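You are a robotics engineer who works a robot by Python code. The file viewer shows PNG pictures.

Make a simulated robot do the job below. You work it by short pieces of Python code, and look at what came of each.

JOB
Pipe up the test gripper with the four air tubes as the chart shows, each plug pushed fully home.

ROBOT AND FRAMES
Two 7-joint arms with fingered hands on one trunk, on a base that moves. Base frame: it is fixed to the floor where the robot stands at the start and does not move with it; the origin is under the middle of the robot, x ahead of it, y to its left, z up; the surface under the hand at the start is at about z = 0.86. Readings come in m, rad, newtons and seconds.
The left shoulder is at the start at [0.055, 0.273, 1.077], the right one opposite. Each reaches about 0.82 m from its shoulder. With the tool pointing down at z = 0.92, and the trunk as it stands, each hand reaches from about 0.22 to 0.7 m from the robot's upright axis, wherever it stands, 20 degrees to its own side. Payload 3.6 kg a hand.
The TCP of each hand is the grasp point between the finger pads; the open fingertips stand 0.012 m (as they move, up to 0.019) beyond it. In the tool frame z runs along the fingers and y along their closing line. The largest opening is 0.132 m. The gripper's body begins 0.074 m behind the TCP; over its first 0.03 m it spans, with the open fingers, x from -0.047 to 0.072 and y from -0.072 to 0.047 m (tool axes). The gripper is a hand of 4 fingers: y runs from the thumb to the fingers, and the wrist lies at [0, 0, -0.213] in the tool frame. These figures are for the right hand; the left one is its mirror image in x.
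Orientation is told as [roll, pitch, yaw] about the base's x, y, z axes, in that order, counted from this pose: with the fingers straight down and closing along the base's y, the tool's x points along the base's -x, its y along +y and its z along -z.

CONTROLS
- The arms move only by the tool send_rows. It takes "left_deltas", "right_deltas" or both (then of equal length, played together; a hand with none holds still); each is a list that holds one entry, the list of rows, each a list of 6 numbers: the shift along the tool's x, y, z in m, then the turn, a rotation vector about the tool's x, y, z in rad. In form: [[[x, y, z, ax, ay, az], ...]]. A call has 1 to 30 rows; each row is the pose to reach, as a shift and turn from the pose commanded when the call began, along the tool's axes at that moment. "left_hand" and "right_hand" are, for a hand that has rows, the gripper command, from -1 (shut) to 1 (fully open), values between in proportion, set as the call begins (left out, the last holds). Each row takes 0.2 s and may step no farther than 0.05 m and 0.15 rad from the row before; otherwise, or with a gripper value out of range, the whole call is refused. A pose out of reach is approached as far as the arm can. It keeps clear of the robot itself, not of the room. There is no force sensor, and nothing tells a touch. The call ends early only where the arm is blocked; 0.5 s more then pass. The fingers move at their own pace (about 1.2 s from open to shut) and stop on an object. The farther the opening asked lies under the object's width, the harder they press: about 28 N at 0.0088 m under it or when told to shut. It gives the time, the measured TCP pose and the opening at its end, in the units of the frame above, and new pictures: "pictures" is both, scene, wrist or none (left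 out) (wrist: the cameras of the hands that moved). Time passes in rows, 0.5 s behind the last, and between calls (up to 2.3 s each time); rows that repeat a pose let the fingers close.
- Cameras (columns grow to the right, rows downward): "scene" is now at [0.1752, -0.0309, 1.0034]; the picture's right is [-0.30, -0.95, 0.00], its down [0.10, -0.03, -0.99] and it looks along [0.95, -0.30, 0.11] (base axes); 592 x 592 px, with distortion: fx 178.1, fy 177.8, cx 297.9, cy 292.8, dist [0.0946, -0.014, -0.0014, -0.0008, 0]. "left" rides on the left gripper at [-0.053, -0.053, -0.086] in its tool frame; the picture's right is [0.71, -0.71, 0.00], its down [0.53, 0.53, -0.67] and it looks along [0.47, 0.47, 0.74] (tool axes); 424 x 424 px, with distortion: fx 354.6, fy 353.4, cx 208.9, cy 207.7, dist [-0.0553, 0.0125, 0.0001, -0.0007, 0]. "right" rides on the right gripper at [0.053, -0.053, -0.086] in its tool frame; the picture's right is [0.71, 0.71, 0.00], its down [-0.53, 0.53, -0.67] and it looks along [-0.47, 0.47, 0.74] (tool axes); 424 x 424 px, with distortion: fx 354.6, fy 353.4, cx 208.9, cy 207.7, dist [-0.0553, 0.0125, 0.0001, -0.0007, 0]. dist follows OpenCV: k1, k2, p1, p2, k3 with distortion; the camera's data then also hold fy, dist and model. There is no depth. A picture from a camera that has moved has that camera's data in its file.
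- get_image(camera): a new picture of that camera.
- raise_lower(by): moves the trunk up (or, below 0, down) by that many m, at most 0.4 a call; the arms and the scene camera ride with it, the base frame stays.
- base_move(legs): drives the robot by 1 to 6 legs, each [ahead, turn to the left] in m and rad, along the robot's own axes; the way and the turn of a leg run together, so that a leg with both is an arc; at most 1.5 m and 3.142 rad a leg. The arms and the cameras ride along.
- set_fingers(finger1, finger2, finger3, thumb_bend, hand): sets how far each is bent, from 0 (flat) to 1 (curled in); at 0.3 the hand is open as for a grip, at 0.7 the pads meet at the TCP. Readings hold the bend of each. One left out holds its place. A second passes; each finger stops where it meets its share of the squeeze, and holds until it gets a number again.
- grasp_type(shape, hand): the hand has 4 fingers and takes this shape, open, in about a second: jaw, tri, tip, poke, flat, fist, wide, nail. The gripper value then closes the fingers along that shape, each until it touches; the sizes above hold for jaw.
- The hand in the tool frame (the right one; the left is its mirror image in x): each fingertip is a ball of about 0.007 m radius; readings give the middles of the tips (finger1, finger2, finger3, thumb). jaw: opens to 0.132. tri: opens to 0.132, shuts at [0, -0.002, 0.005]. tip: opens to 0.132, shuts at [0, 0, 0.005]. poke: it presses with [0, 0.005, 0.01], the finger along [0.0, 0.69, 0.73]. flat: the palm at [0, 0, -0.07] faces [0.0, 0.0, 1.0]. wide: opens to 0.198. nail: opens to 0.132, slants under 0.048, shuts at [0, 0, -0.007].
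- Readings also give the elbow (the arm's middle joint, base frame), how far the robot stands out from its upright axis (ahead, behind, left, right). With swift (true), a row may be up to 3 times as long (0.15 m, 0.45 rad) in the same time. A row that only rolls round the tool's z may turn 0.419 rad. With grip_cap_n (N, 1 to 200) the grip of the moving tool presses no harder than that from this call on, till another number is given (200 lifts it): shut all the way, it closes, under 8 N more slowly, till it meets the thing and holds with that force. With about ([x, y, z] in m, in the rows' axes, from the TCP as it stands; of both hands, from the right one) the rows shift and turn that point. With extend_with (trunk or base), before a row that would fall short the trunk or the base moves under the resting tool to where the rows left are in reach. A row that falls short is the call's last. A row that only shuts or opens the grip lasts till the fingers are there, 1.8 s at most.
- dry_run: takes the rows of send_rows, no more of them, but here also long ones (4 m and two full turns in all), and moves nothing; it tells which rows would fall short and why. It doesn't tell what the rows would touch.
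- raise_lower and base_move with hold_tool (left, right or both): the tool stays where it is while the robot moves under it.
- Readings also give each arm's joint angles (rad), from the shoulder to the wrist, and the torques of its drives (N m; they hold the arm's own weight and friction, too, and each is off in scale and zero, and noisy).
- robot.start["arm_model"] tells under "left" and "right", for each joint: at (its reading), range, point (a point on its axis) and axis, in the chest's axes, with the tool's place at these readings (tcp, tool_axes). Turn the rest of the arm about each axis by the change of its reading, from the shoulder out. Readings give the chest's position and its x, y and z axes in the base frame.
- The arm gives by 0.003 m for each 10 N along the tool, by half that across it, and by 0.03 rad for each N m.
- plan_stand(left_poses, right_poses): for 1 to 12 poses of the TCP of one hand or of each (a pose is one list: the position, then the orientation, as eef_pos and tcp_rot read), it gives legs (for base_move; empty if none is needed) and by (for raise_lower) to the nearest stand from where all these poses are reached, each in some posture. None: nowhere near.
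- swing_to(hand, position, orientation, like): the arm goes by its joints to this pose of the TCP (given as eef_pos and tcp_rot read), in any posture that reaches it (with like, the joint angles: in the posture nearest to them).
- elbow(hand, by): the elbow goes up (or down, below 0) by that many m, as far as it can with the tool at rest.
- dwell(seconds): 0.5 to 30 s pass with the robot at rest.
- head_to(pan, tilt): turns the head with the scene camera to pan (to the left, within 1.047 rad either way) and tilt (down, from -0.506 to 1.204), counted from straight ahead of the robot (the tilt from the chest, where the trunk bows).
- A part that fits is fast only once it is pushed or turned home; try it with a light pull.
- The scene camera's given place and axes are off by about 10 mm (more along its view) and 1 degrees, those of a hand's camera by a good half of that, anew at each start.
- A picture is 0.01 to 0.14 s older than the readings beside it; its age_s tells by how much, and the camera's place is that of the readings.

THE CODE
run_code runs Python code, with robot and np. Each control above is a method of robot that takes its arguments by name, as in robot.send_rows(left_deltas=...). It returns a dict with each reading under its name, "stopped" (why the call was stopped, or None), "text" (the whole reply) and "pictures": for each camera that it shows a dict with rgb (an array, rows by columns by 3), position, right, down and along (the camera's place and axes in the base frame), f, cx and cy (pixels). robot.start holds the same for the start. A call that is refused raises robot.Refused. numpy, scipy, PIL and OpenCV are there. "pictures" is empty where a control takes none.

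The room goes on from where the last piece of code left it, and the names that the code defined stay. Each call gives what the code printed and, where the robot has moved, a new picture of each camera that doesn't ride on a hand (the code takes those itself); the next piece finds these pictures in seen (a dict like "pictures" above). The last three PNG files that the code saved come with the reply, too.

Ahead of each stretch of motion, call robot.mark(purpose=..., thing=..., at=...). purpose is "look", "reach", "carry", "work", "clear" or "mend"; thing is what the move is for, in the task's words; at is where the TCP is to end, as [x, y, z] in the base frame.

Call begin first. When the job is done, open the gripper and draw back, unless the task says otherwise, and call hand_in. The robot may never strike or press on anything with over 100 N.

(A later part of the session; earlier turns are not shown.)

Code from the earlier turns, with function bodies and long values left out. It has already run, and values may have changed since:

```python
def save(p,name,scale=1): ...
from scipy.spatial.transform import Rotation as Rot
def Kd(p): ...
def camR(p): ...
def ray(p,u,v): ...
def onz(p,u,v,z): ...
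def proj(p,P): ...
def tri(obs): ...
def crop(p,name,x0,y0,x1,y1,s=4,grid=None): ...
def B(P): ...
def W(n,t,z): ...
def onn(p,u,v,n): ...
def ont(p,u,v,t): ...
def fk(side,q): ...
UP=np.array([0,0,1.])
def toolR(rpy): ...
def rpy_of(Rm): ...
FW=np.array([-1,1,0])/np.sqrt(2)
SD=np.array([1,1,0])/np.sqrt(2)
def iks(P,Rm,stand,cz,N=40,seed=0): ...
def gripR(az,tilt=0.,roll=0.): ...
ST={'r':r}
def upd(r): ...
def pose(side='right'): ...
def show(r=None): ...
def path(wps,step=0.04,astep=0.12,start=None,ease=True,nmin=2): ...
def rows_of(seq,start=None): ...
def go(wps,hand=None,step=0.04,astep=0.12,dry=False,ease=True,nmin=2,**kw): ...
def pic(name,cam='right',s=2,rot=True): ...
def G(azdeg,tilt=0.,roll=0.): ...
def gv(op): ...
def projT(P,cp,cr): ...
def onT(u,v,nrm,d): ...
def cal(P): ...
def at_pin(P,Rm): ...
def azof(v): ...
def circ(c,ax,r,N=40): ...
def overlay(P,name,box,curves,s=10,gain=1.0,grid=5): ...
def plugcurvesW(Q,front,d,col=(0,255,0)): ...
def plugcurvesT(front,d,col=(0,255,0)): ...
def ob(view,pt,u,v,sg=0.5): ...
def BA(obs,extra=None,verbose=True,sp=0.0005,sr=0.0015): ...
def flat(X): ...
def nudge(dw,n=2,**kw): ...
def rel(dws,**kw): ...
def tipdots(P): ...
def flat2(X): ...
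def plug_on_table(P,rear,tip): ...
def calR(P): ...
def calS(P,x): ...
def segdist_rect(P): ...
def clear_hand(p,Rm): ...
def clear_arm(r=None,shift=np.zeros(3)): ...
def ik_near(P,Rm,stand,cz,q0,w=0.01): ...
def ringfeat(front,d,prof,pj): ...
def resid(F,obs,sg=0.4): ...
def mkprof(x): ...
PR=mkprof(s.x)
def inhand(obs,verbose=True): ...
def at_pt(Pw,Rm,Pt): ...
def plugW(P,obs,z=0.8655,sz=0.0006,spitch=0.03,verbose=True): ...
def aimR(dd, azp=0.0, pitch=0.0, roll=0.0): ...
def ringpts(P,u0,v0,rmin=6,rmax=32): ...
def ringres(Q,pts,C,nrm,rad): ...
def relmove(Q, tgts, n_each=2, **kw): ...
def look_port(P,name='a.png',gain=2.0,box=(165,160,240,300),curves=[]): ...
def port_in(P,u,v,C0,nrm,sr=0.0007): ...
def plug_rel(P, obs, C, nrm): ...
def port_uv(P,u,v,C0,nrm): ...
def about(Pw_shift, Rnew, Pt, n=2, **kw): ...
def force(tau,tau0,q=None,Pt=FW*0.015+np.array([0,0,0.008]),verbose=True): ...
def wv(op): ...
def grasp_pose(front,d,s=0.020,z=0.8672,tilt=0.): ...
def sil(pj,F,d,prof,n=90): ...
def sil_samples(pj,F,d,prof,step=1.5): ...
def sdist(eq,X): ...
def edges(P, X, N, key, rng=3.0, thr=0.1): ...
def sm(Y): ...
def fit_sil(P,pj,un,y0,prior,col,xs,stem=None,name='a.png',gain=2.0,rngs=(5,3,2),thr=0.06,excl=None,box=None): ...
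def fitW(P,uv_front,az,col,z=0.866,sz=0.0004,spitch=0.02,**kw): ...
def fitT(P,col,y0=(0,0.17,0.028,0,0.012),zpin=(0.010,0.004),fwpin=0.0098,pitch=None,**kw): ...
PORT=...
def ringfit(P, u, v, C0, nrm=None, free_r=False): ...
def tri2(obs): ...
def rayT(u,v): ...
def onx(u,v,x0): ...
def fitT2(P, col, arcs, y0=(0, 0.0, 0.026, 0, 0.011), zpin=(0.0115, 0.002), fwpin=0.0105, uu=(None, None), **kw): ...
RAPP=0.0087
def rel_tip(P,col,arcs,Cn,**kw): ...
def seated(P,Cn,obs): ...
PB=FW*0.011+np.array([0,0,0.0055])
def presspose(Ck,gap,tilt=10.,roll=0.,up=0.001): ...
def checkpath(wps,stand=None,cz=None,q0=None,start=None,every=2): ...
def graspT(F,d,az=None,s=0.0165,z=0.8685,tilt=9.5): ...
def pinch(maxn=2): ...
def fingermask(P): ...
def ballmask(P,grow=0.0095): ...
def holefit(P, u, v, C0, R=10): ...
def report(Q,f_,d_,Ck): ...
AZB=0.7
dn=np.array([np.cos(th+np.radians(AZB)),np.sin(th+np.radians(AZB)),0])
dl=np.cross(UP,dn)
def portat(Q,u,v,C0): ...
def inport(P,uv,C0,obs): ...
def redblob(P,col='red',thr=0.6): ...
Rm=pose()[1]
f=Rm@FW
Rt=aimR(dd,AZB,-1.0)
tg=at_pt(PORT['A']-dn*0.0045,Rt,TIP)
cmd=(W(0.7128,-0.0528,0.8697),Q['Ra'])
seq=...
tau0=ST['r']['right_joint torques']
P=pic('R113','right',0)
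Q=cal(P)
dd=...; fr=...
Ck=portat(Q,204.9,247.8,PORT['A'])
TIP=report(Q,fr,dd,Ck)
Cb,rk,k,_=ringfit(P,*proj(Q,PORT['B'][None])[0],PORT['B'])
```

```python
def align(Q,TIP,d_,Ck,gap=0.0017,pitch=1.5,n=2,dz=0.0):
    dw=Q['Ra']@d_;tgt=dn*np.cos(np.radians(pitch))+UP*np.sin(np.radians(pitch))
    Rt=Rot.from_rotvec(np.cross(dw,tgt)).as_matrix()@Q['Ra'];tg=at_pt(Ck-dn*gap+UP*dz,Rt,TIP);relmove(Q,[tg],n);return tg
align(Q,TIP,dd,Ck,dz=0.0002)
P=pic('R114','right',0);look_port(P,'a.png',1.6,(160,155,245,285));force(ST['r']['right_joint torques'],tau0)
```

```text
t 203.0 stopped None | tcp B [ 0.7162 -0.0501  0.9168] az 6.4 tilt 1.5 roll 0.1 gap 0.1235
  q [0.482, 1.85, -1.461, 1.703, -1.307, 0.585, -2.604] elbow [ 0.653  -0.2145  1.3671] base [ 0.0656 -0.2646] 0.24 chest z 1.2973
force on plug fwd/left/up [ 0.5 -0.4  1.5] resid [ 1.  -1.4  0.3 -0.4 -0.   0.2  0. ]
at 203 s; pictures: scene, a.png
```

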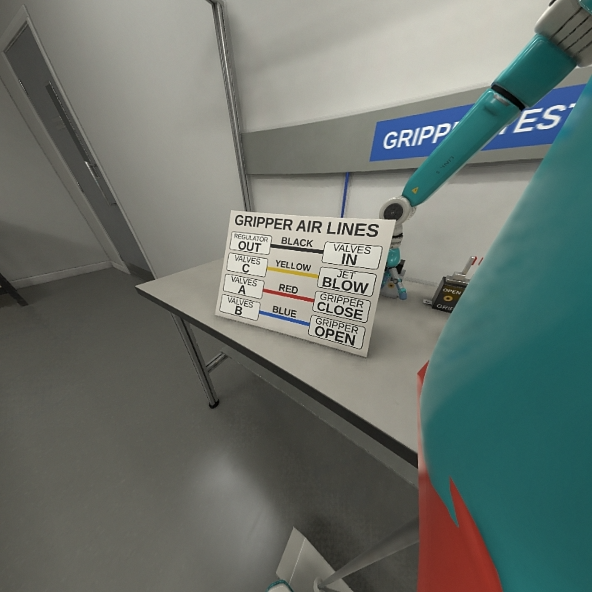

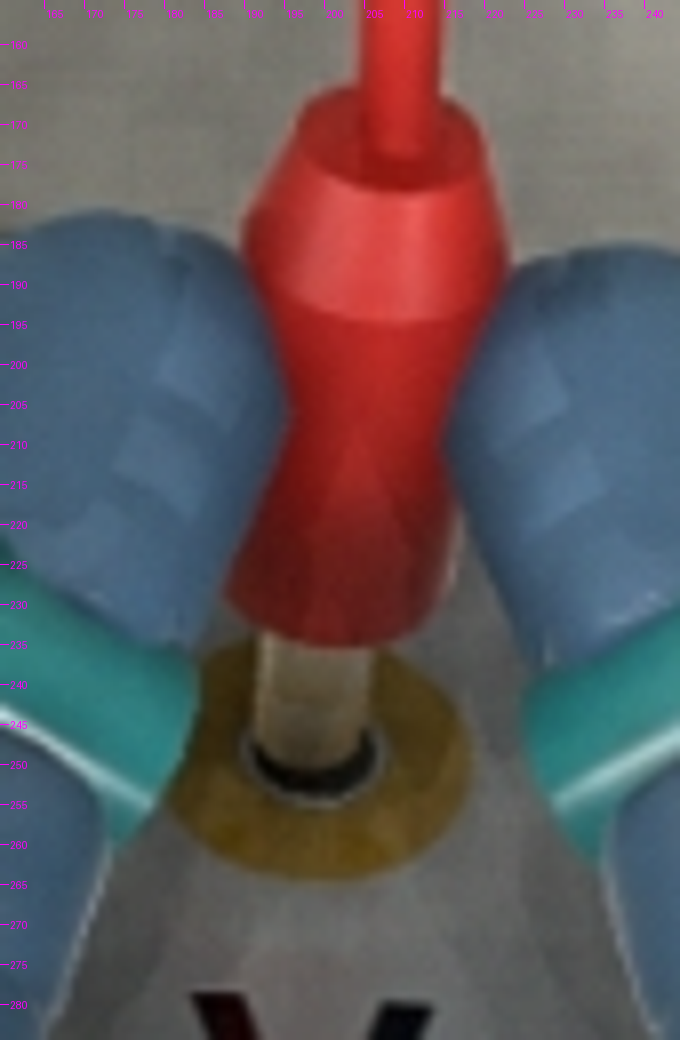

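```python
robot.mark(purpose='work',thing='first plug of the red tube into valves A',at=[float(x) for x in pose()[0]+dn*0.011])
rel([dn*f*1e-3+dl*0.0002+UP*u*1e-3 for f,u in [(1.8,0.2),(4.5,0.2),(9,0.0),(13.5,-0.2)]]);force(ST['r']['right_joint torques'],tau0)
P=pic('R115','right',0);look_port(P,'a.png',1.6,(160,145,245,275));print(B(cal(P)['pa']),ST['r']['right_fingertips'][1:3])
```

```text
t 204.2 stopped None | tcp B [ 0.7237 -0.05    0.9158] az 6.7 tilt 1.1 roll 0.2 gap 0.1235
  q [0.475, 1.84, -1.457, 1.656, -1.239, 0.593, -2.684] elbow [ 0.655  -0.2139  1.3605] base [ 0.0656 -0.2647] 0.24 chest z 1.2986
force on plug fwd/left/up [ 9.6 -0.7  0.9] resid [ 0.4 -0.5  0.  -0.4  0.1  0.1 -0.1]
[ 0.7239 -0.0498  0.9154] [[-0.0001, 0.0173, 0.0118], [-0.0104, -0.0001, 0.0103]]
at 204 s; pictures: scene, a.png
```

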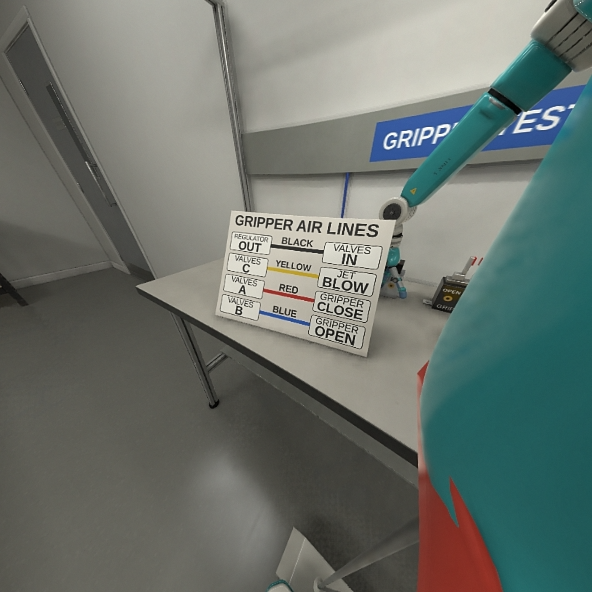

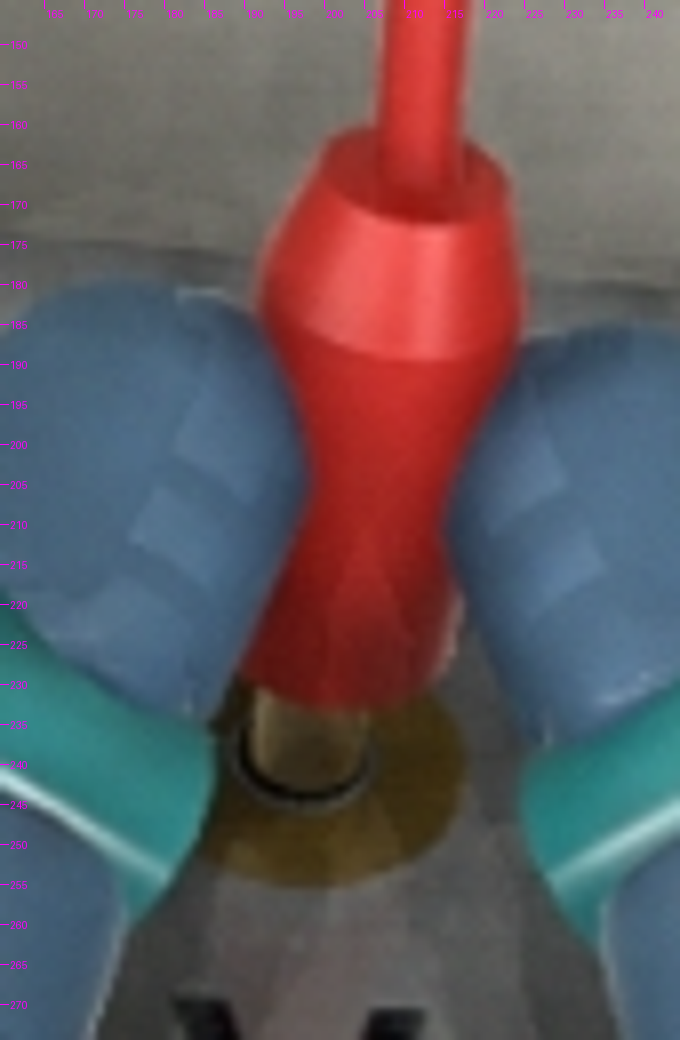

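```python
Q,Ck,F,d=inport(P,(197.5,238.7),PORT['A'],[(172.7,None,None),(189.5,191.7,225.3),(233.2,None,None)])
save(P,'b.png',2)
for nm,pt in [('knuckle2',(0,0.032,-0.032)),('knuckle3',(-0.028,0,-0.033))]: print('  ',nm,B(Q['pa']+Q['Ra']@np.array(pt)))
```

```text
gap mm 9.2 +- 0.6 off left/up mm [0.06 0.14] yaw(left) -2.8 pitch(up) 4.6 chi2 3.2
port [ 0.7578 -0.0481  0.9031] front in hand fw/side/z [ 0.0246 -0.0009  0.0133] tcp to face 0.0339
   knuckle2 [ 0.7431 -0.0248  0.9479]
   knuckle3 [ 0.7453 -0.0673  0.9487]
at 204 s; pictures: b.png
```

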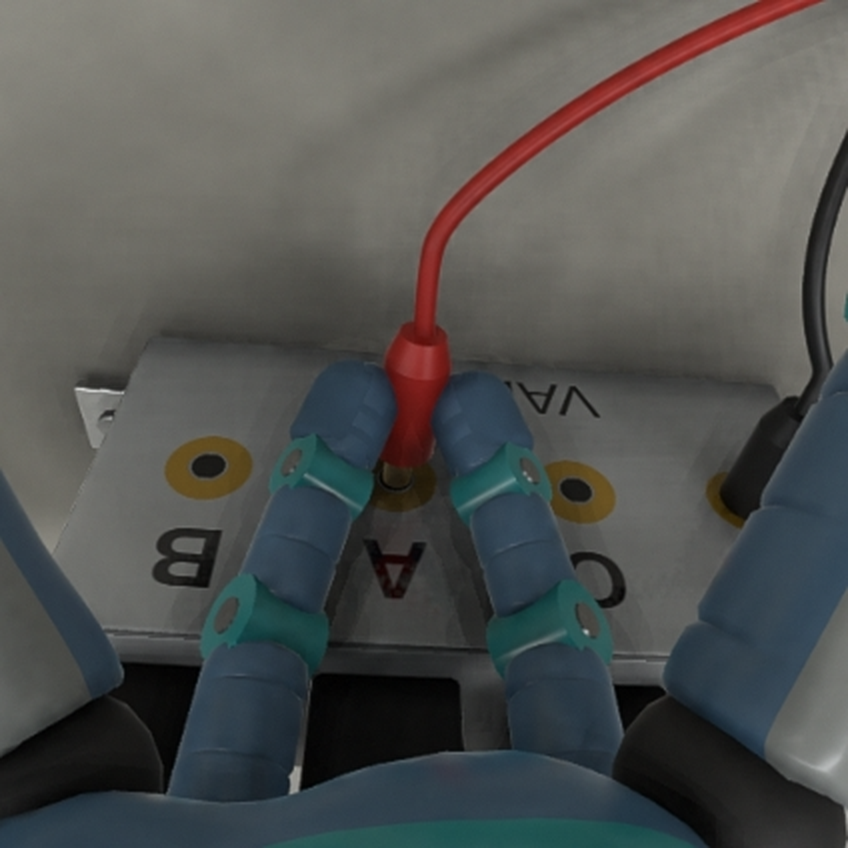

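```python
rel([-dl*0.0012+UP*0.002+dn*0.0005,-dl*0.0012+UP*0.002+dn*0.002]);force(ST['r']['right_joint torques'],tau0)
P=pic('R116','right',0);look_port(P,'a.png',1.6,(160,145,245,275));print(B(cal(P)['pa']),ST['r']['right_fingertips'][1:3])
```

```text
t 205.0 stopped None | tcp B [ 0.7263 -0.051   0.9175] az 6.8 tilt 1.0 roll 0.2 gap 0.1235
  q [0.473, 1.843, -1.456, 1.651, -1.223, 0.595, -2.704] elbow [ 0.6536 -0.2112  1.3624] base [ 0.0656 -0.2646] 0.24 chest z 1.2986
force on plug fwd/left/up [10.4 -0.9 -1.2] resid [ 0.2 -0.7  0.1 -0.6  0.2  0.1 -0. ]
[ 0.7265 -0.0509  0.9178] [[-0.0001, 0.0173, 0.0118], [-0.0104, -0.0001, 0.0103]]
at 205 s; pictures: scene, a.png
```

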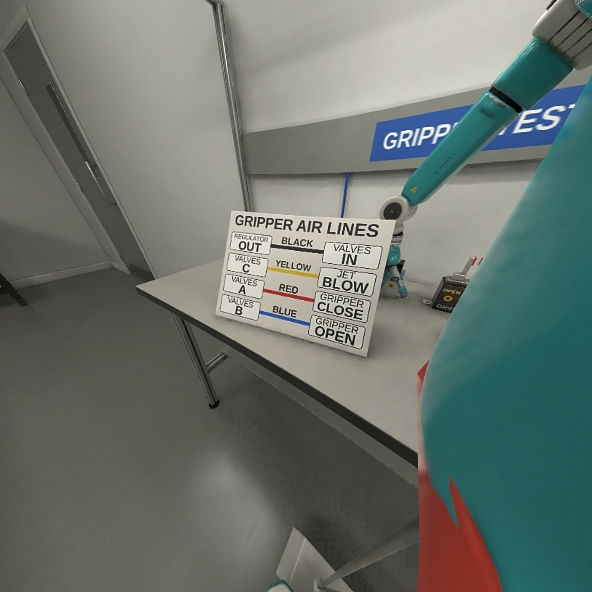

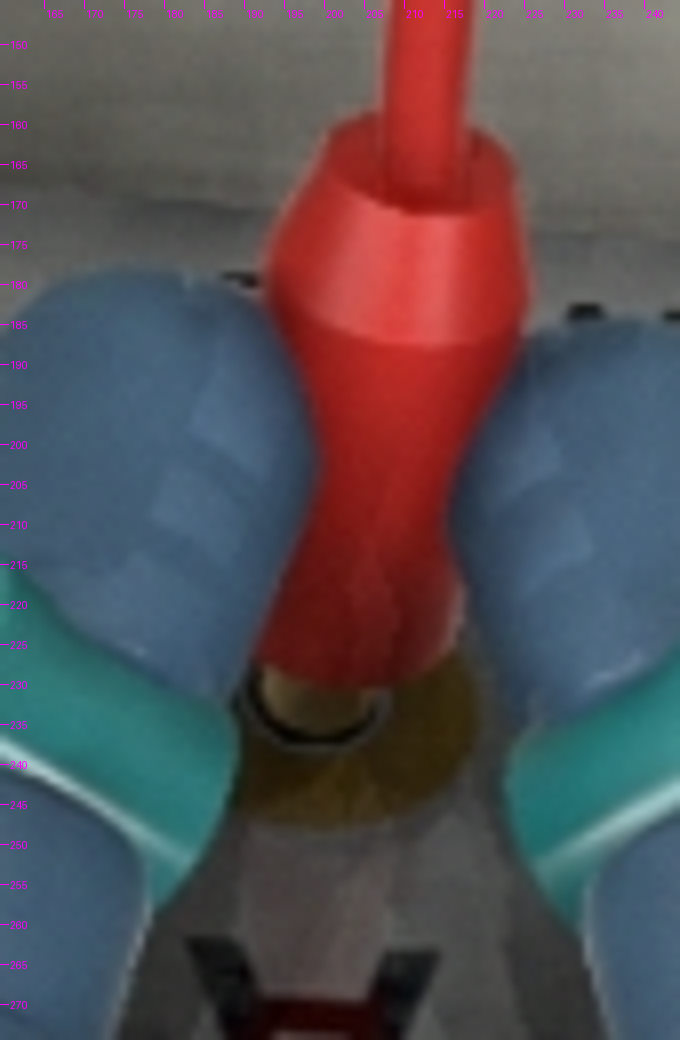

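```python
Q,Ck,F,d=inport(P,(199,231.3),PORT['A'],[(171.3,None,None),(187.7,192.5,226),(230.5,None,None)])
gap=(Ck-F)@dn
pp=presspose(Ck,gap,tilt=6.5,up=0.0003);print(B(pp[0]),clear_hand(*pp))
robot.mark(purpose='reach',thing='back of the red plug in valves A',at=[float(x) for x in pp[0]])
PIN=FW*0.0105+np.array([0,0,0.0135]);pin=Q['pa']+Q['Ra']@PIN
cmd=(Q['pa']+dn*0.0065,Q['Ra'])     # the command leads the hand by about 0.65 mm per newton
a=at_pt(pin-dn*0.0005,G(5.0,7.5),PIN)
upd(robot.send_rows(right_deltas=[rows_of(path([a],start=cmd,ease=False,nmin=2),cmd)]));show();force(ST['r']['right_joint torques'],tau0)
r=upd(robot.set_fingers(finger1=0.6,finger2=0.6,finger3=0.6,thumb_bend=0.6,hand='right'));show();print(r['right_fingertips'])
P=pic('R117','right',2);look_port(P,'a.png',1.6,(160,135,245,275));print(B(cal(P)['pa']),B(a[0]))
```

```text
gap mm 6.6 +- 0.5 off left/up mm [0.07 0.13] yaw(left) -2.7 pitch(up) 3.1 chi2 3.6
port [ 0.7578 -0.0488  0.9036] front in hand fw/side/z [ 0.0245 -0.0006  0.0148] tcp to face 0.0313
[ 0.7135 -0.0493  0.9082] {'wrist': 0.026, 'neck': 0.062, 'palm': 0.088, 'cam': 0.05, 'f1': 0.138, 'th': 0.129}
t 205.8 stopped None | tcp B [ 0.7216 -0.0515  0.9159] az 4.8 tilt 7.9 roll -0.3 gap 0.1235
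  q [0.483, 1.855, -1.459, 1.765, -1.592, 0.578, -2.304] elbow [ 0.6551 -0.2133  1.3676] base [ 0.0656 -0.2646] 0.24 chest z 1.2972
force on plug fwd/left/up [ 2.2 -1.  -2.3] resid [ 0.4 -0.8  0.2 -0.4  0.1  0.1 -0. ]
t 207.1 stopped None | tcp B [ 0.7225 -0.0504  0.9164] az 4.5 tilt 7.8 roll -0.3 gap 0.0407
  q [0.483, 1.854, -1.459, 1.766, -1.597, 0.578, -2.293] elbow [ 0.6551 -0.2133  1.3676] base [ 0.0656 -0.2647] 0.24 chest z 1.2972
[[0.0492, 0.0008, 0.0107], [0.0, 0.0288, 0.0081], [-0.0272, 0.0001, 0.0102], [-0.0003, -0.0268, 0.0072]]
[ 0.7224 -0.0509  0.9163] [ 0.7245 -0.0506  0.9165]
at 207 s; pictures: scene, R117.png, a.png
```

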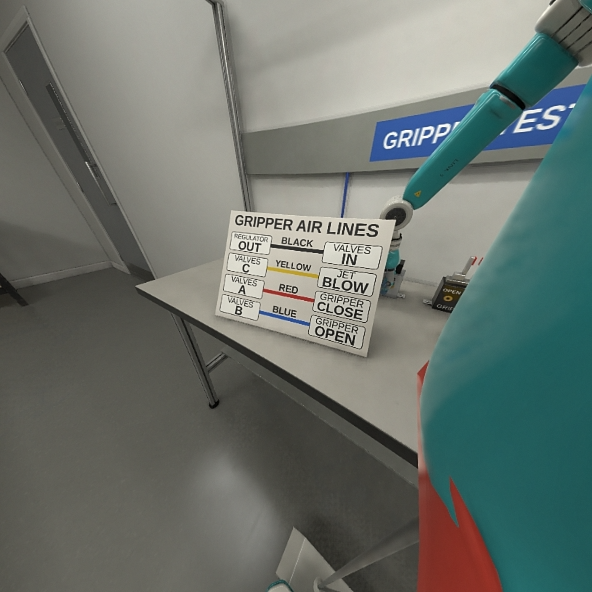

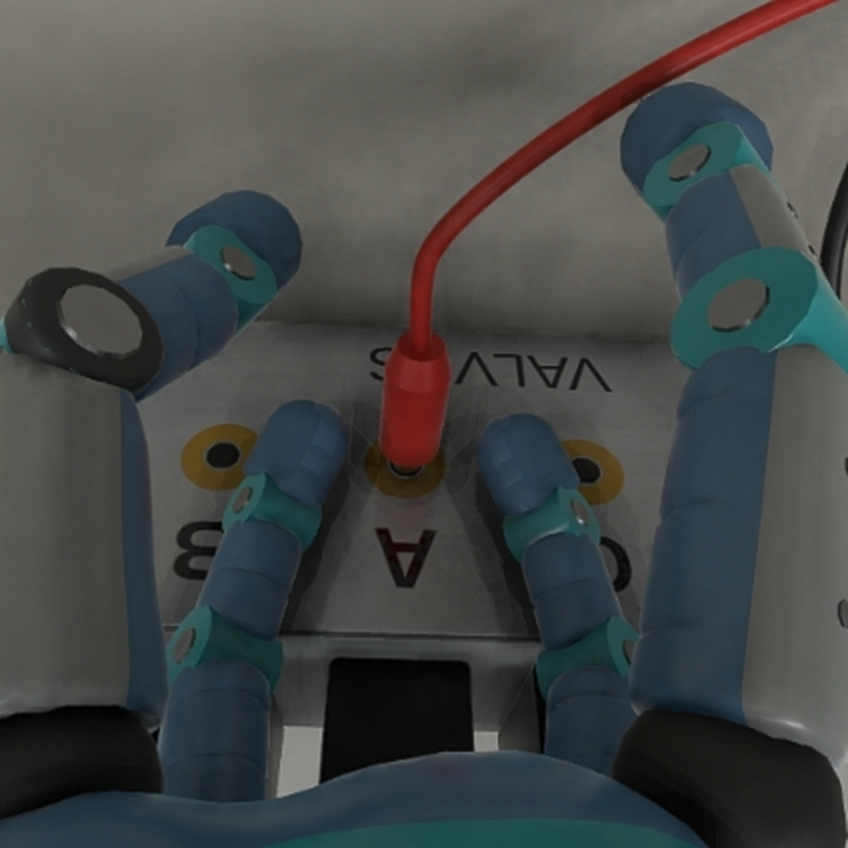

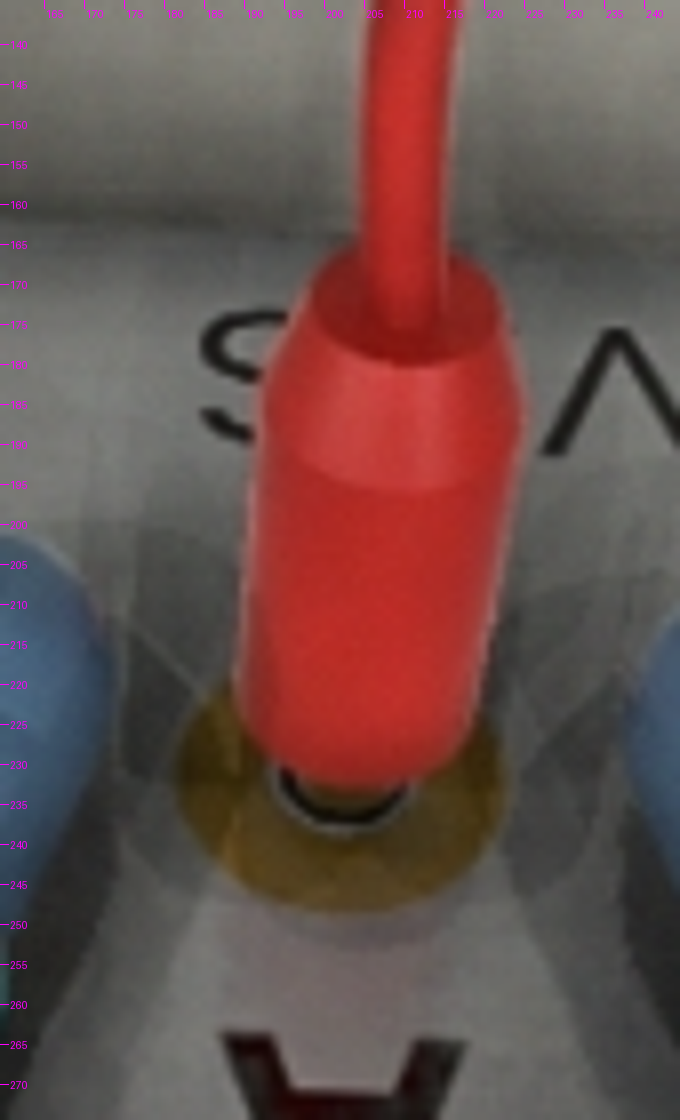

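```python
Q,Ck,F,d=inport(P,(202.3,231.5),PORT['A'],[(180.3,198,222.5),(196.2,191.7,225.3),(233.0,None,None)])
def presspose2(F,d,tilt=6.5,ahead=0.001,up=0.001): return at_pt(F+d*(PR[0][0]+ahead)+UP*up,G(AZB,tilt),PB)
pp=presspose2(F,d);print(B(pp[0]))
relmove(Q,[(pp[0]+UP*0.004,pp[1]),pp],3,right_hand=-0.7);print(ST['r']['right_fingertips'])
tau0=ST['r']['right_joint torques']
P=pic('R118','right',2);look_port(P,'a.png',1.6,(160,150,245,290),tipdots(P));print(B(cal(P)['pa']))
```

```text
gap mm 7.2 +- 0.6 off left/up mm [0.02 0.25] yaw(left) -1.6 pitch(up) 2.4 chi2 7.5
port [ 0.7578 -0.0485  0.9041] front in hand fw/side/z [0.0264 0.0004 0.016 ] tcp to face 0.0354
[ 0.7129 -0.0481  0.9082]
t 208.2 stopped None | tcp B [ 0.7149 -0.0496  0.9083] az 1.0 tilt 6.8 roll 0.0 gap 0.0336
  q [0.48, 1.833, -1.457, 1.763, -1.599, 0.579, -2.222] elbow [ 0.6554 -0.2094  1.3609] base [ 0.0656 -0.2647] 0.24 chest z 1.2972
[[0.0369, -0.0003, 0.0055], [0.0008, 0.0212, 0.006], [-0.0222, -0.0002, 0.006], [-0.001, -0.0208, 0.0048]]
[ 0.7146 -0.0496  0.9079]
at 208 s; pictures: scene, R118.png, a.png
```

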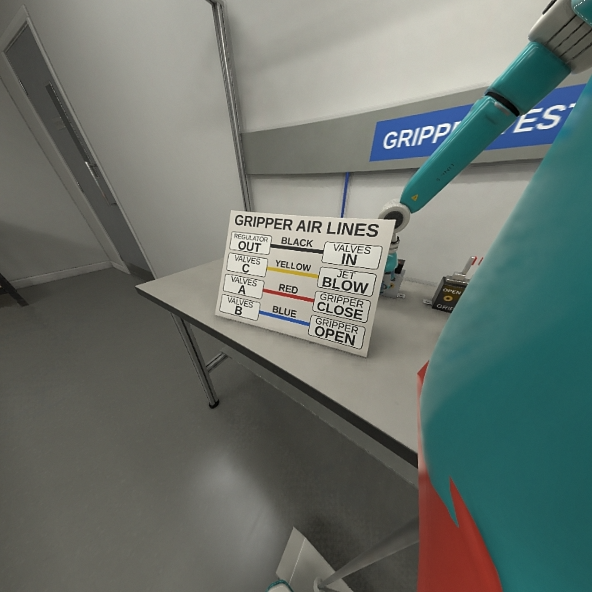

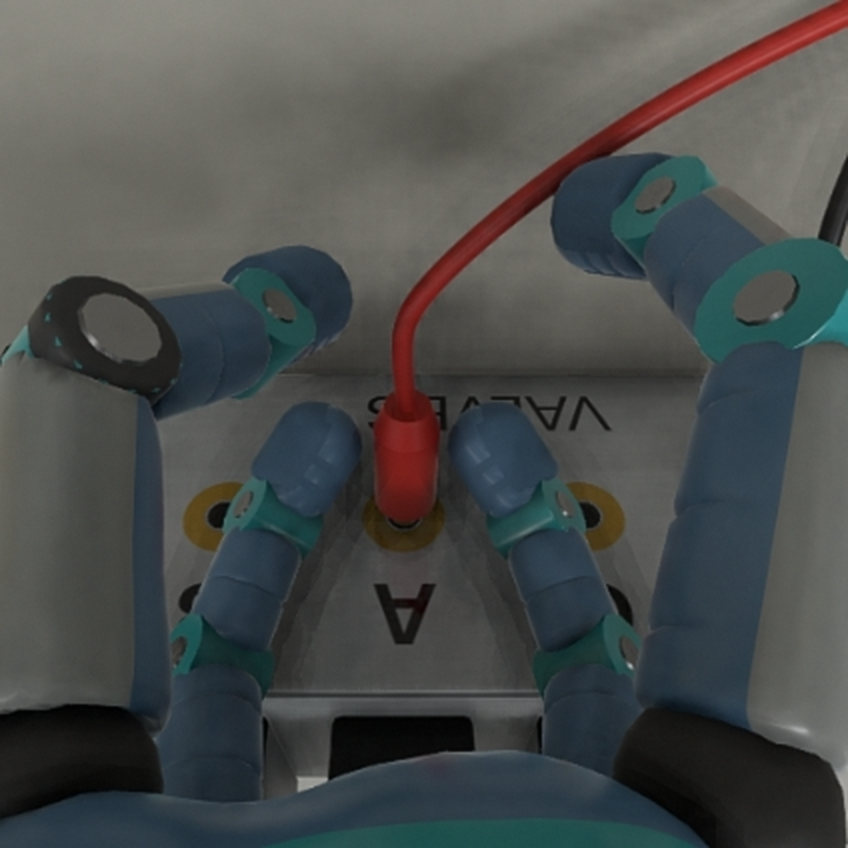

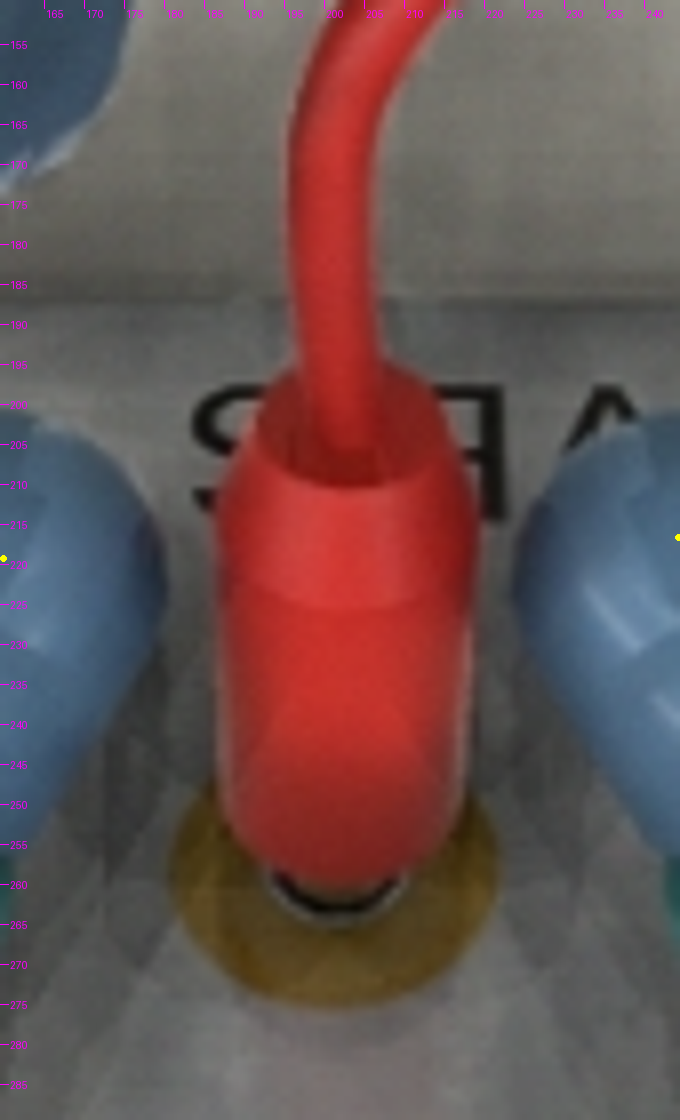

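```python
rel([-dn*0.001]+[-dn*0.001]*6,right_hand=-1.0);print(ST['r']['right_fingertips']);force(ST['r']['right_joint torques'],tau0)
P=pic('R119','right',2);look_port(P,'a.png',1.6,(160,150,245,290))
```

```text
t 210.8 stopped None | tcp B [ 0.7114 -0.0493  0.9084] az 1.1 tilt 6.6 roll -0.0 gap 0.0015
  q [0.482, 1.834, -1.456, 1.772, -1.602, 0.579, -2.217] elbow [ 0.6537 -0.2109  1.3639] base [ 0.0656 -0.2646] 0.24 chest z 1.2972
[[0.0082, 0.0002, 0.0073], [-0.0008, 0.0079, 0.001], [0.0111, 0.0008, -0.0118], [0.0008, -0.0061, 0.0059]]
force on plug fwd/left/up [ 3.7 -0.4  0.9] resid [ 0.3 -0.2 -0.  -0.1  0.   0.  -0.1]
at 211 s; pictures: scene, R119.png, a.png
```

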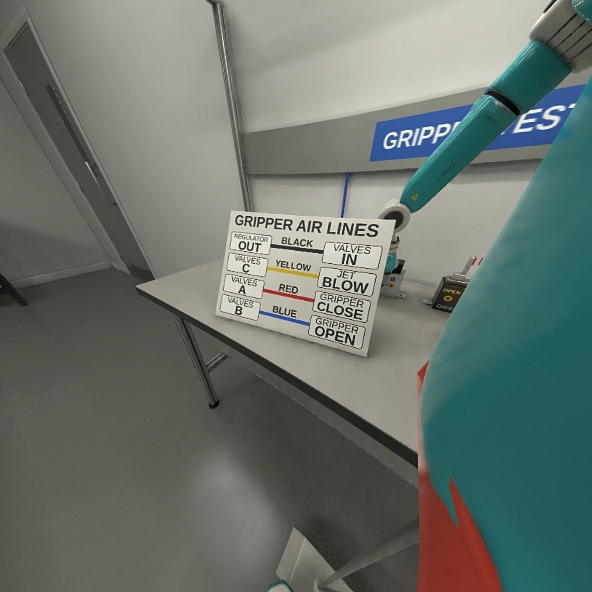

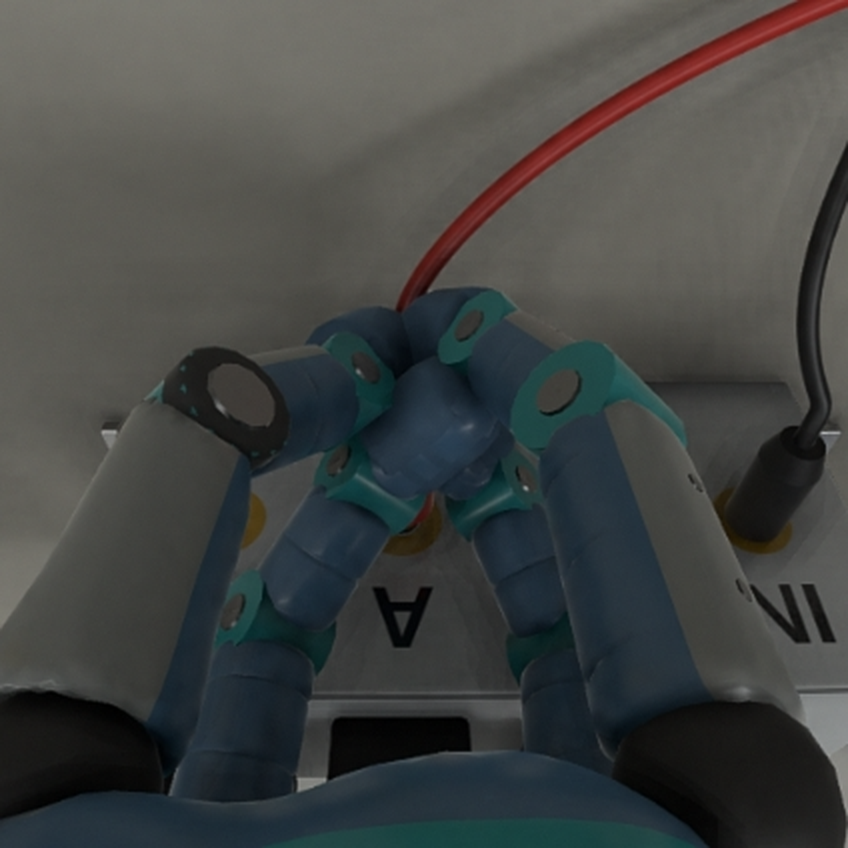

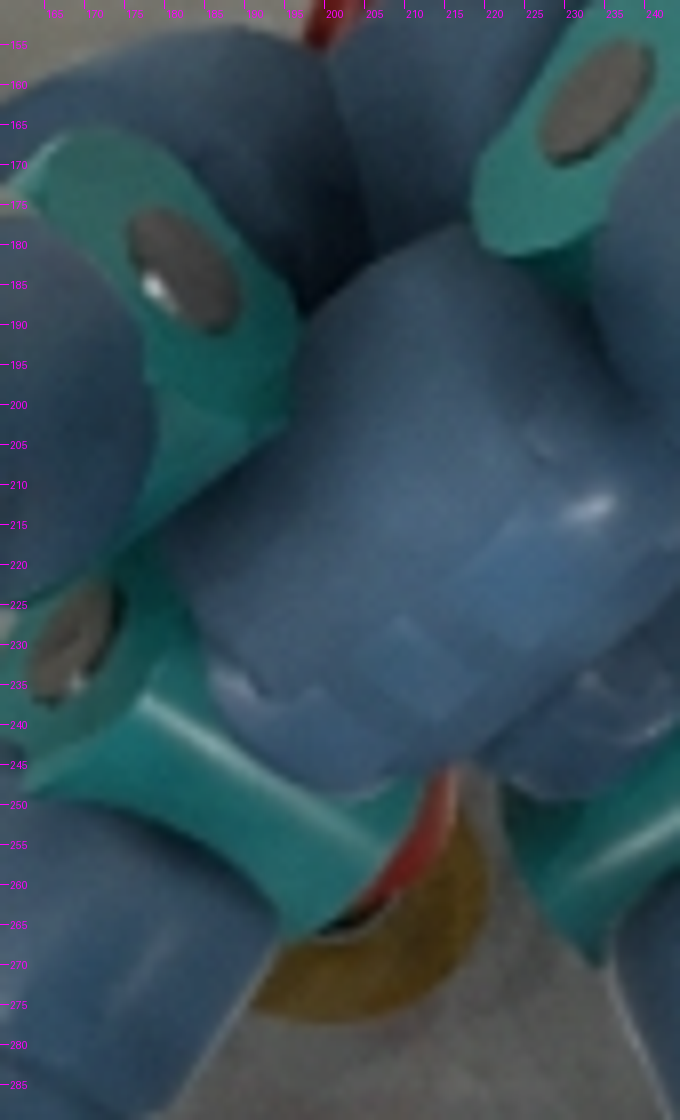

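```python
robot.mark(purpose='mend',thing='back of the red plug in valves A',at=[float(x) for x in pose()[0]-dn*0.002])
rel([-dn*0.003,-dn*0.004-UP*0.0007,-dn*0.004-UP*0.0007],right_hand=-0.72);print(ST['r']['right_fingertips'])
tau0=ST['r']['right_joint torques']
P=pic('R120','right',2);look_port(P,'a.png',1.6,(160,150,245,290),tipdots(P));print(B(cal(P)['pa']))
```

```text
t 211.9 stopped None | tcp B [ 0.7083 -0.0504  0.9069] az 1.0 tilt 6.9 roll 0.1 gap 0.0297
  q [0.48, 1.833, -1.454, 1.784, -1.628, 0.581, -2.187] elbow [ 0.655  -0.2109  1.3602] base [ 0.0656 -0.2647] 0.24 chest z 1.2972
[[0.021, 0.0006, 0.0046], [-0.0002, 0.0227, 0.0053], [-0.02, 0.0006, 0.005], [-0.0004, -0.0226, 0.0051]]
[ 0.7081 -0.0503  0.9077]
at 212 s; pictures: scene, R120.png, a.png
```

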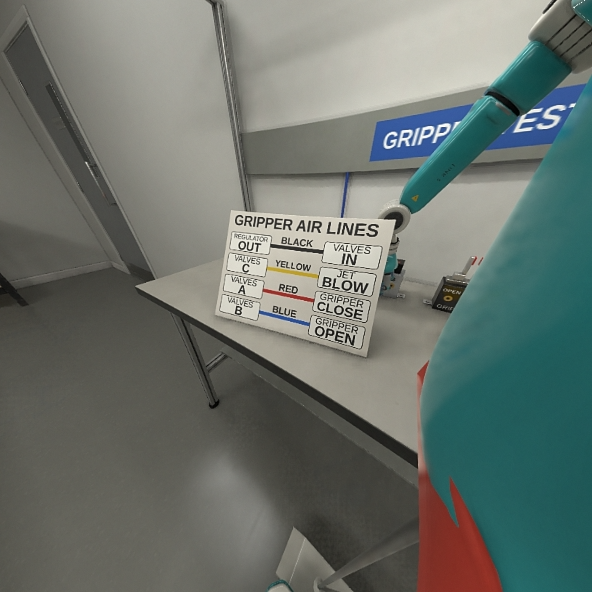

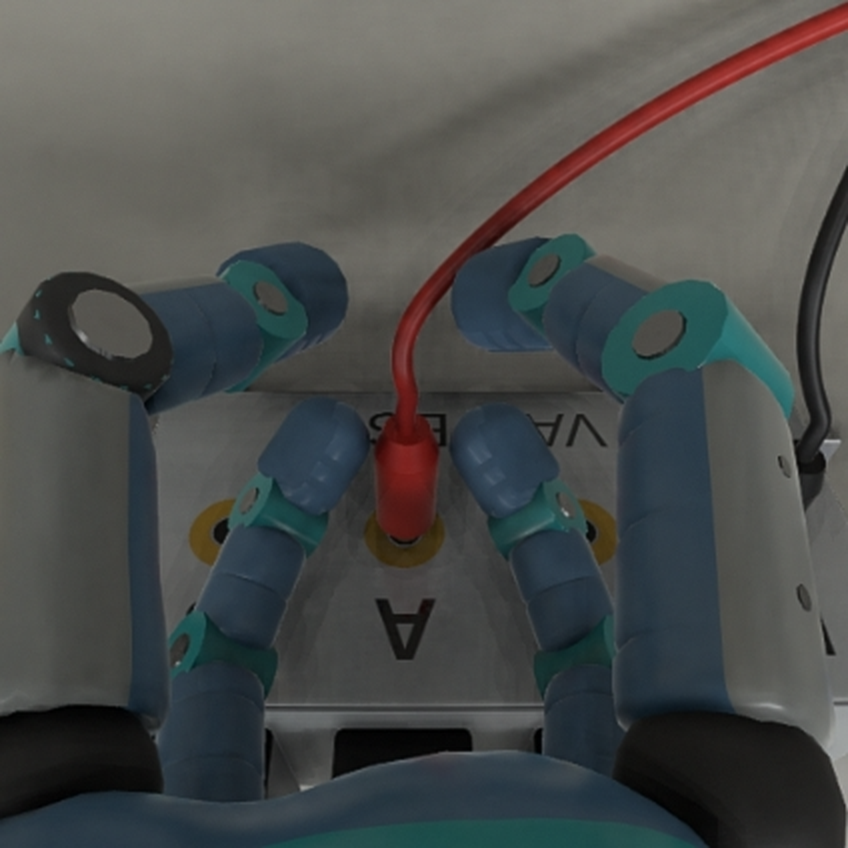

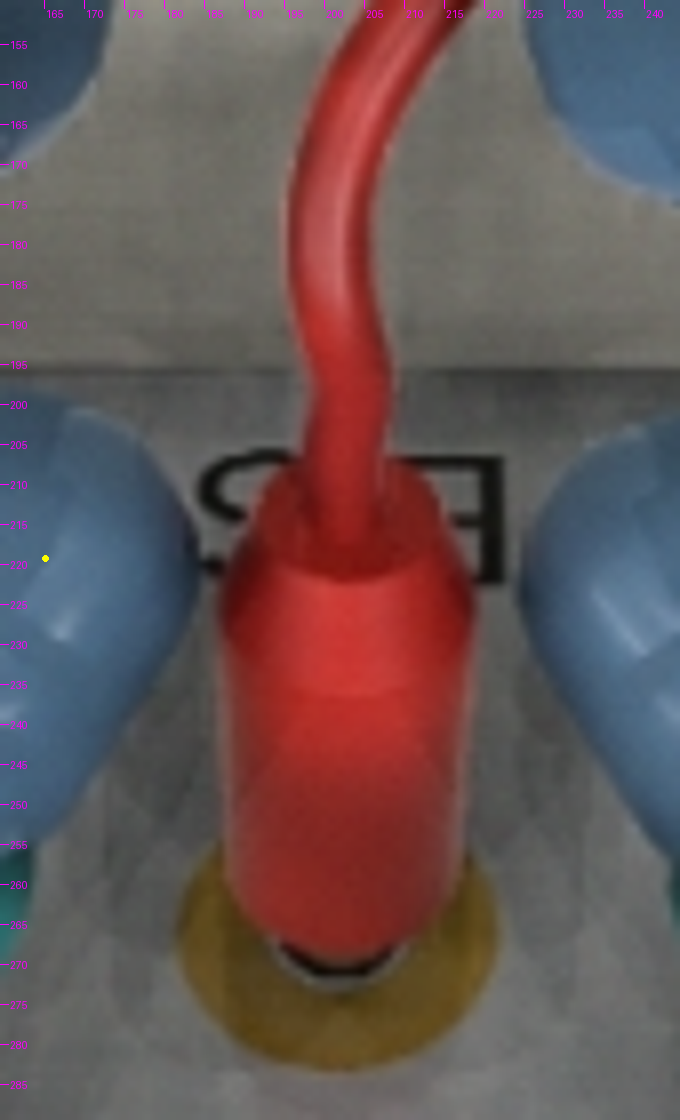

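```python
Q,Ck,F,d=inport(P,(202,265.5),PORT['A'],[(222.3,191,214.5),(236.3,186.8,219),(268.7,None,None)])
rear=F+d*PR[0][0];rt=Q['Ra'].T@(rear-Q['pa']);print('rear face in hand fw/side/z',np.round([rt@FW,rt@SD,rt[2]],4))
```

```text
gap mm 7.0 +- 0.7 off left/up mm [0.09 0.2 ] yaw(left) -0.9 pitch(up) 2.9 chi2 6.6
port [ 0.7578 -0.05    0.9029] front in hand fw/side/z [ 0.0419 -0.0004  0.0099] tcp to face 0.0497
rear face in hand fw/side/z [0.0148 0.0002 0.008 ]
at 212 s; pictures: none, as the robot has not moved
```

```python
rel([-UP*0.0015]*3,right_hand=-0.93);print(ST['r']['right_fingertips']);force(ST['r']['right_joint torques'],tau0)
P=pic('R121','right',2);look_port(P,'a.png',1.6,(160,150,245,290),tipdots(P))
```

```text
t 213.0 stopped None | tcp B [ 0.7091 -0.0493  0.9055] az 1.0 tilt 6.9 roll 0.1 gap 0.0101
  q [0.478, 1.829, -1.456, 1.778, -1.628, 0.579, -2.187] elbow [ 0.6573 -0.2134  1.3608] base [ 0.0656 -0.2647] 0.24 chest z 1.2972
[[0.0084, 0.0009, 0.0027], [0.0007, 0.0097, 0.0034], [-0.0076, 0.0001, 0.0038], [-0.0002, -0.0096, 0.0042]]
force on plug fwd/left/up [ 0.6  0.2 -2.1] resid [-0.2  0.3 -0.1  0.   0.  -0.   0. ]
at 213 s; pictures: scene, R121.png, a.png
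```

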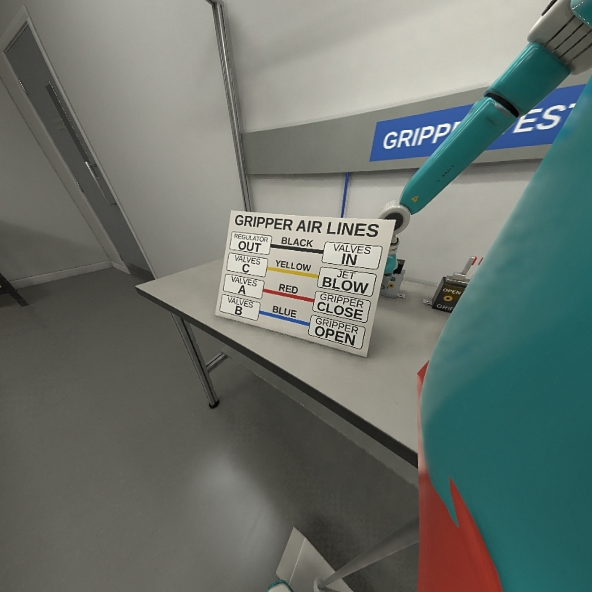

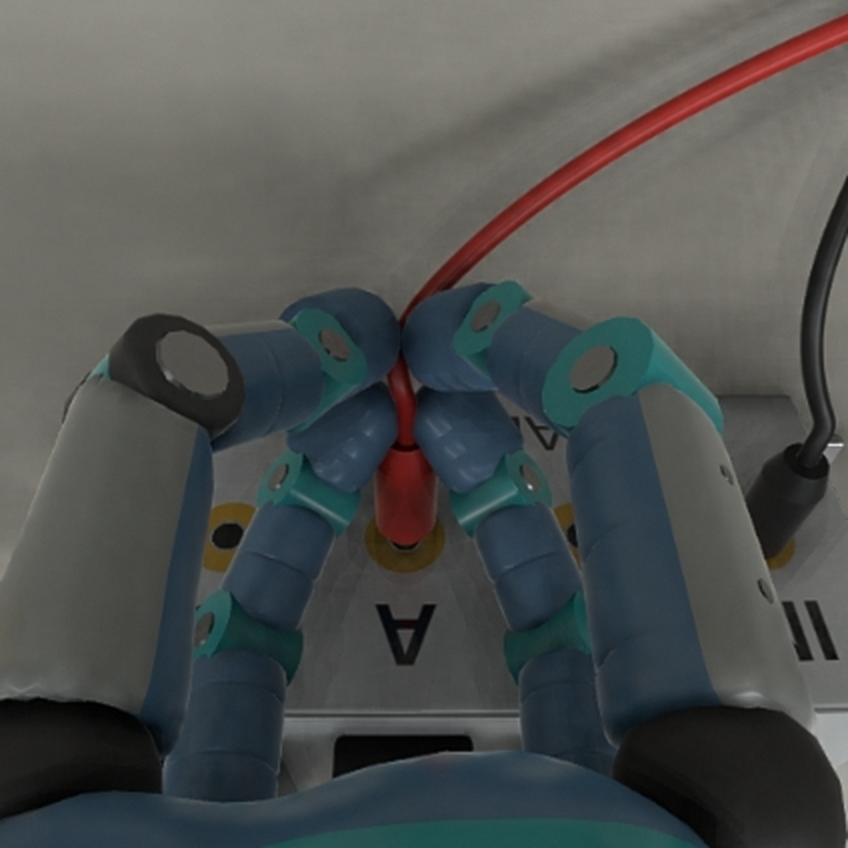

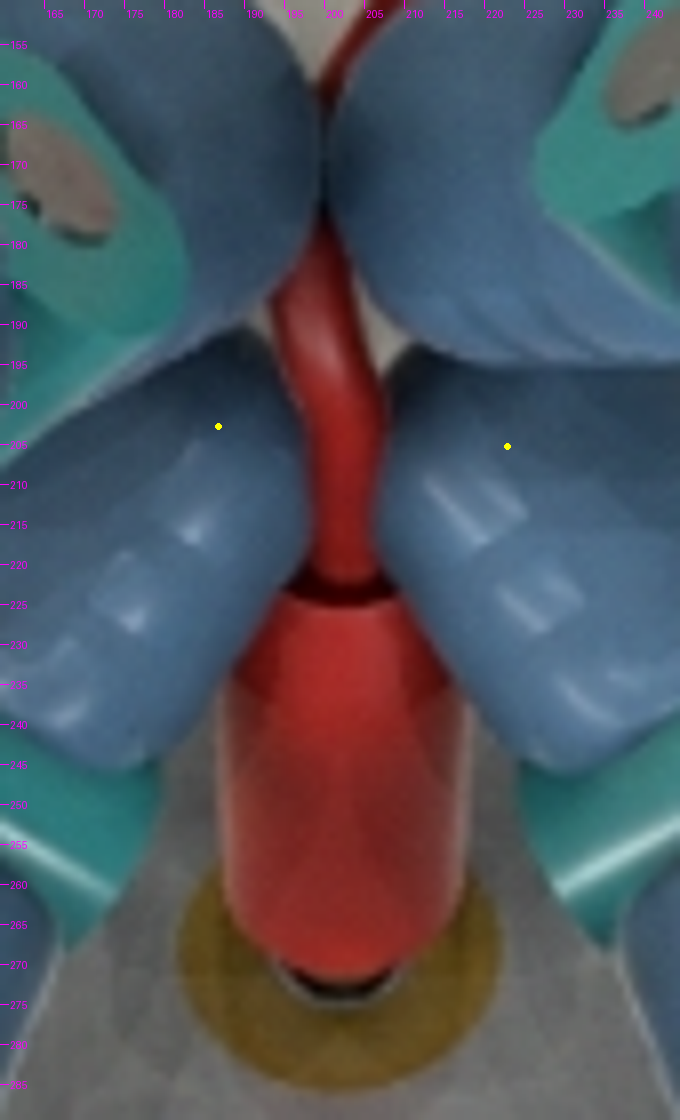

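```python
robot.mark(purpose='work',thing='press the red plug home in valves A',at=[float(x) for x in pose()[0]+dn*0.010])
rel([dn*x-UP*0.0003 for x in (0.003,0.007,0.011,0.015,0.019)]);force(ST['r']['right_joint torques'],tau0);print(ST['r']['right_fingertips'])
P=pic('R122','right',0);look_port(P,'a.png',1.6,(160,150,245,290));print(B(cal(P)['pa']))
```

```text
t 214.5 stopped None | tcp B [ 0.7189 -0.0489  0.9062] az 1.1 tilt 6.0 roll 0.1 gap 0.0064
  q [0.471, 1.82, -1.454, 1.726, -1.536, 0.571, -2.293] elbow [ 0.6572 -0.2093  1.3543] base [ 0.0656 -0.2647] 0.24 chest z 1.298
force on plug fwd/left/up [19.3  0.9 -3. ] resid [-0.2  0.2 -0.   0.  -0.  -0.   0. ]
[[0.0087, 0.0003, 0.0041], [-0.0003, 0.0087, 0.0046], [-0.0076, 0.0001, 0.0038], [0.0005, -0.0104, 0.0055]]
[ 0.7183 -0.0487  0.9063]
at 214 s; pictures: scene, a.png
```

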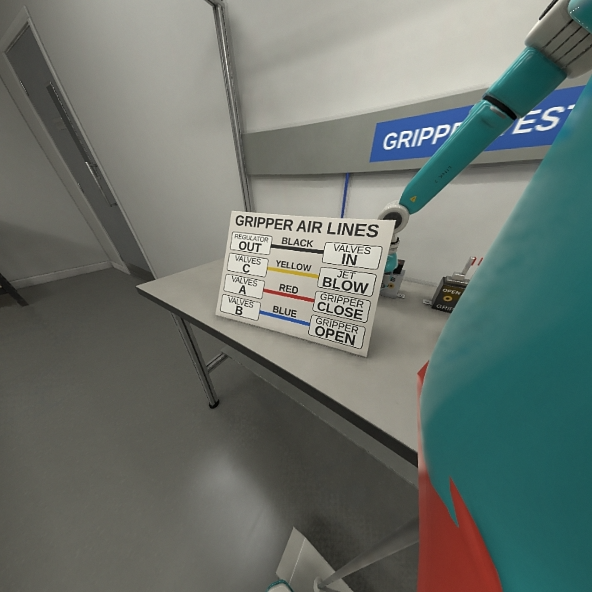

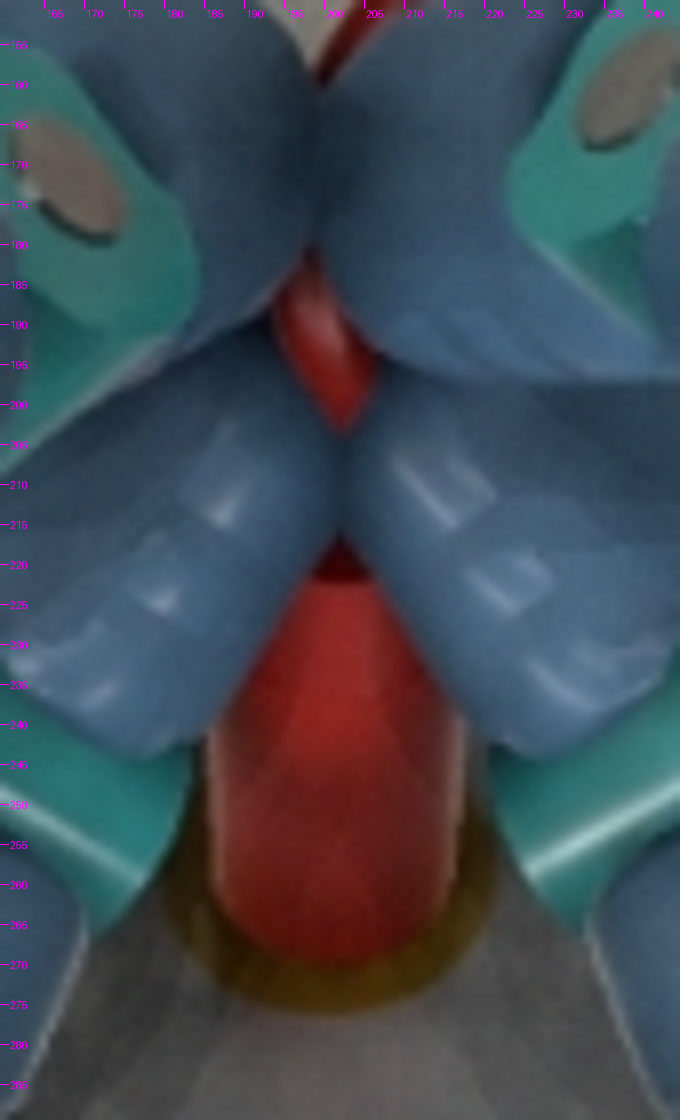

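```python
robot.mark(purpose='work',thing='light pull on the red plug in valves A',at=[float(x) for x in pose()[0]-dn*0.005])
rel([dn*x for x in (0.003,-0.005,-0.012,-0.017)]);force(ST['r']['right_joint torques'],tau0);print(ST['r']['right_fingertips'])
P=pic('R123','right',0);look_port(P,'a.png',1.6,(160,150,245,290));print(B(cal(P)['pa']),clear_hand(*pose()))
```

```text
t 215.7 stopped None | tcp B [ 0.7139 -0.0499  0.9058] az 0.9 tilt 7.1 roll -0.1 gap 0.0059
  q [0.471, 1.829, -1.449, 1.768, -1.62, 0.579, -2.199] elbow [ 0.6547 -0.2106  1.3588] base [ 0.0656 -0.2646] 0.24 chest z 1.2976
force on plug fwd/left/up [-4.8 -0.2 -0.4] resid [-0.1  0.3 -0.1  0.4 -0.2 -0.   0. ]
[[0.0079, 0.0003, 0.0034], [-0.0001, 0.0108, 0.0056], [-0.01, -0.0008, 0.005], [0.0005, -0.0104, 0.0055]]
[ 0.7138 -0.0501  0.906 ] {'wrist': 0.024, 'neck': 0.062, 'palm': 0.088, 'cam': 0.051, 'f1': 0.139, 'th': 0.132}
at 216 s; pictures: scene, a.png
```

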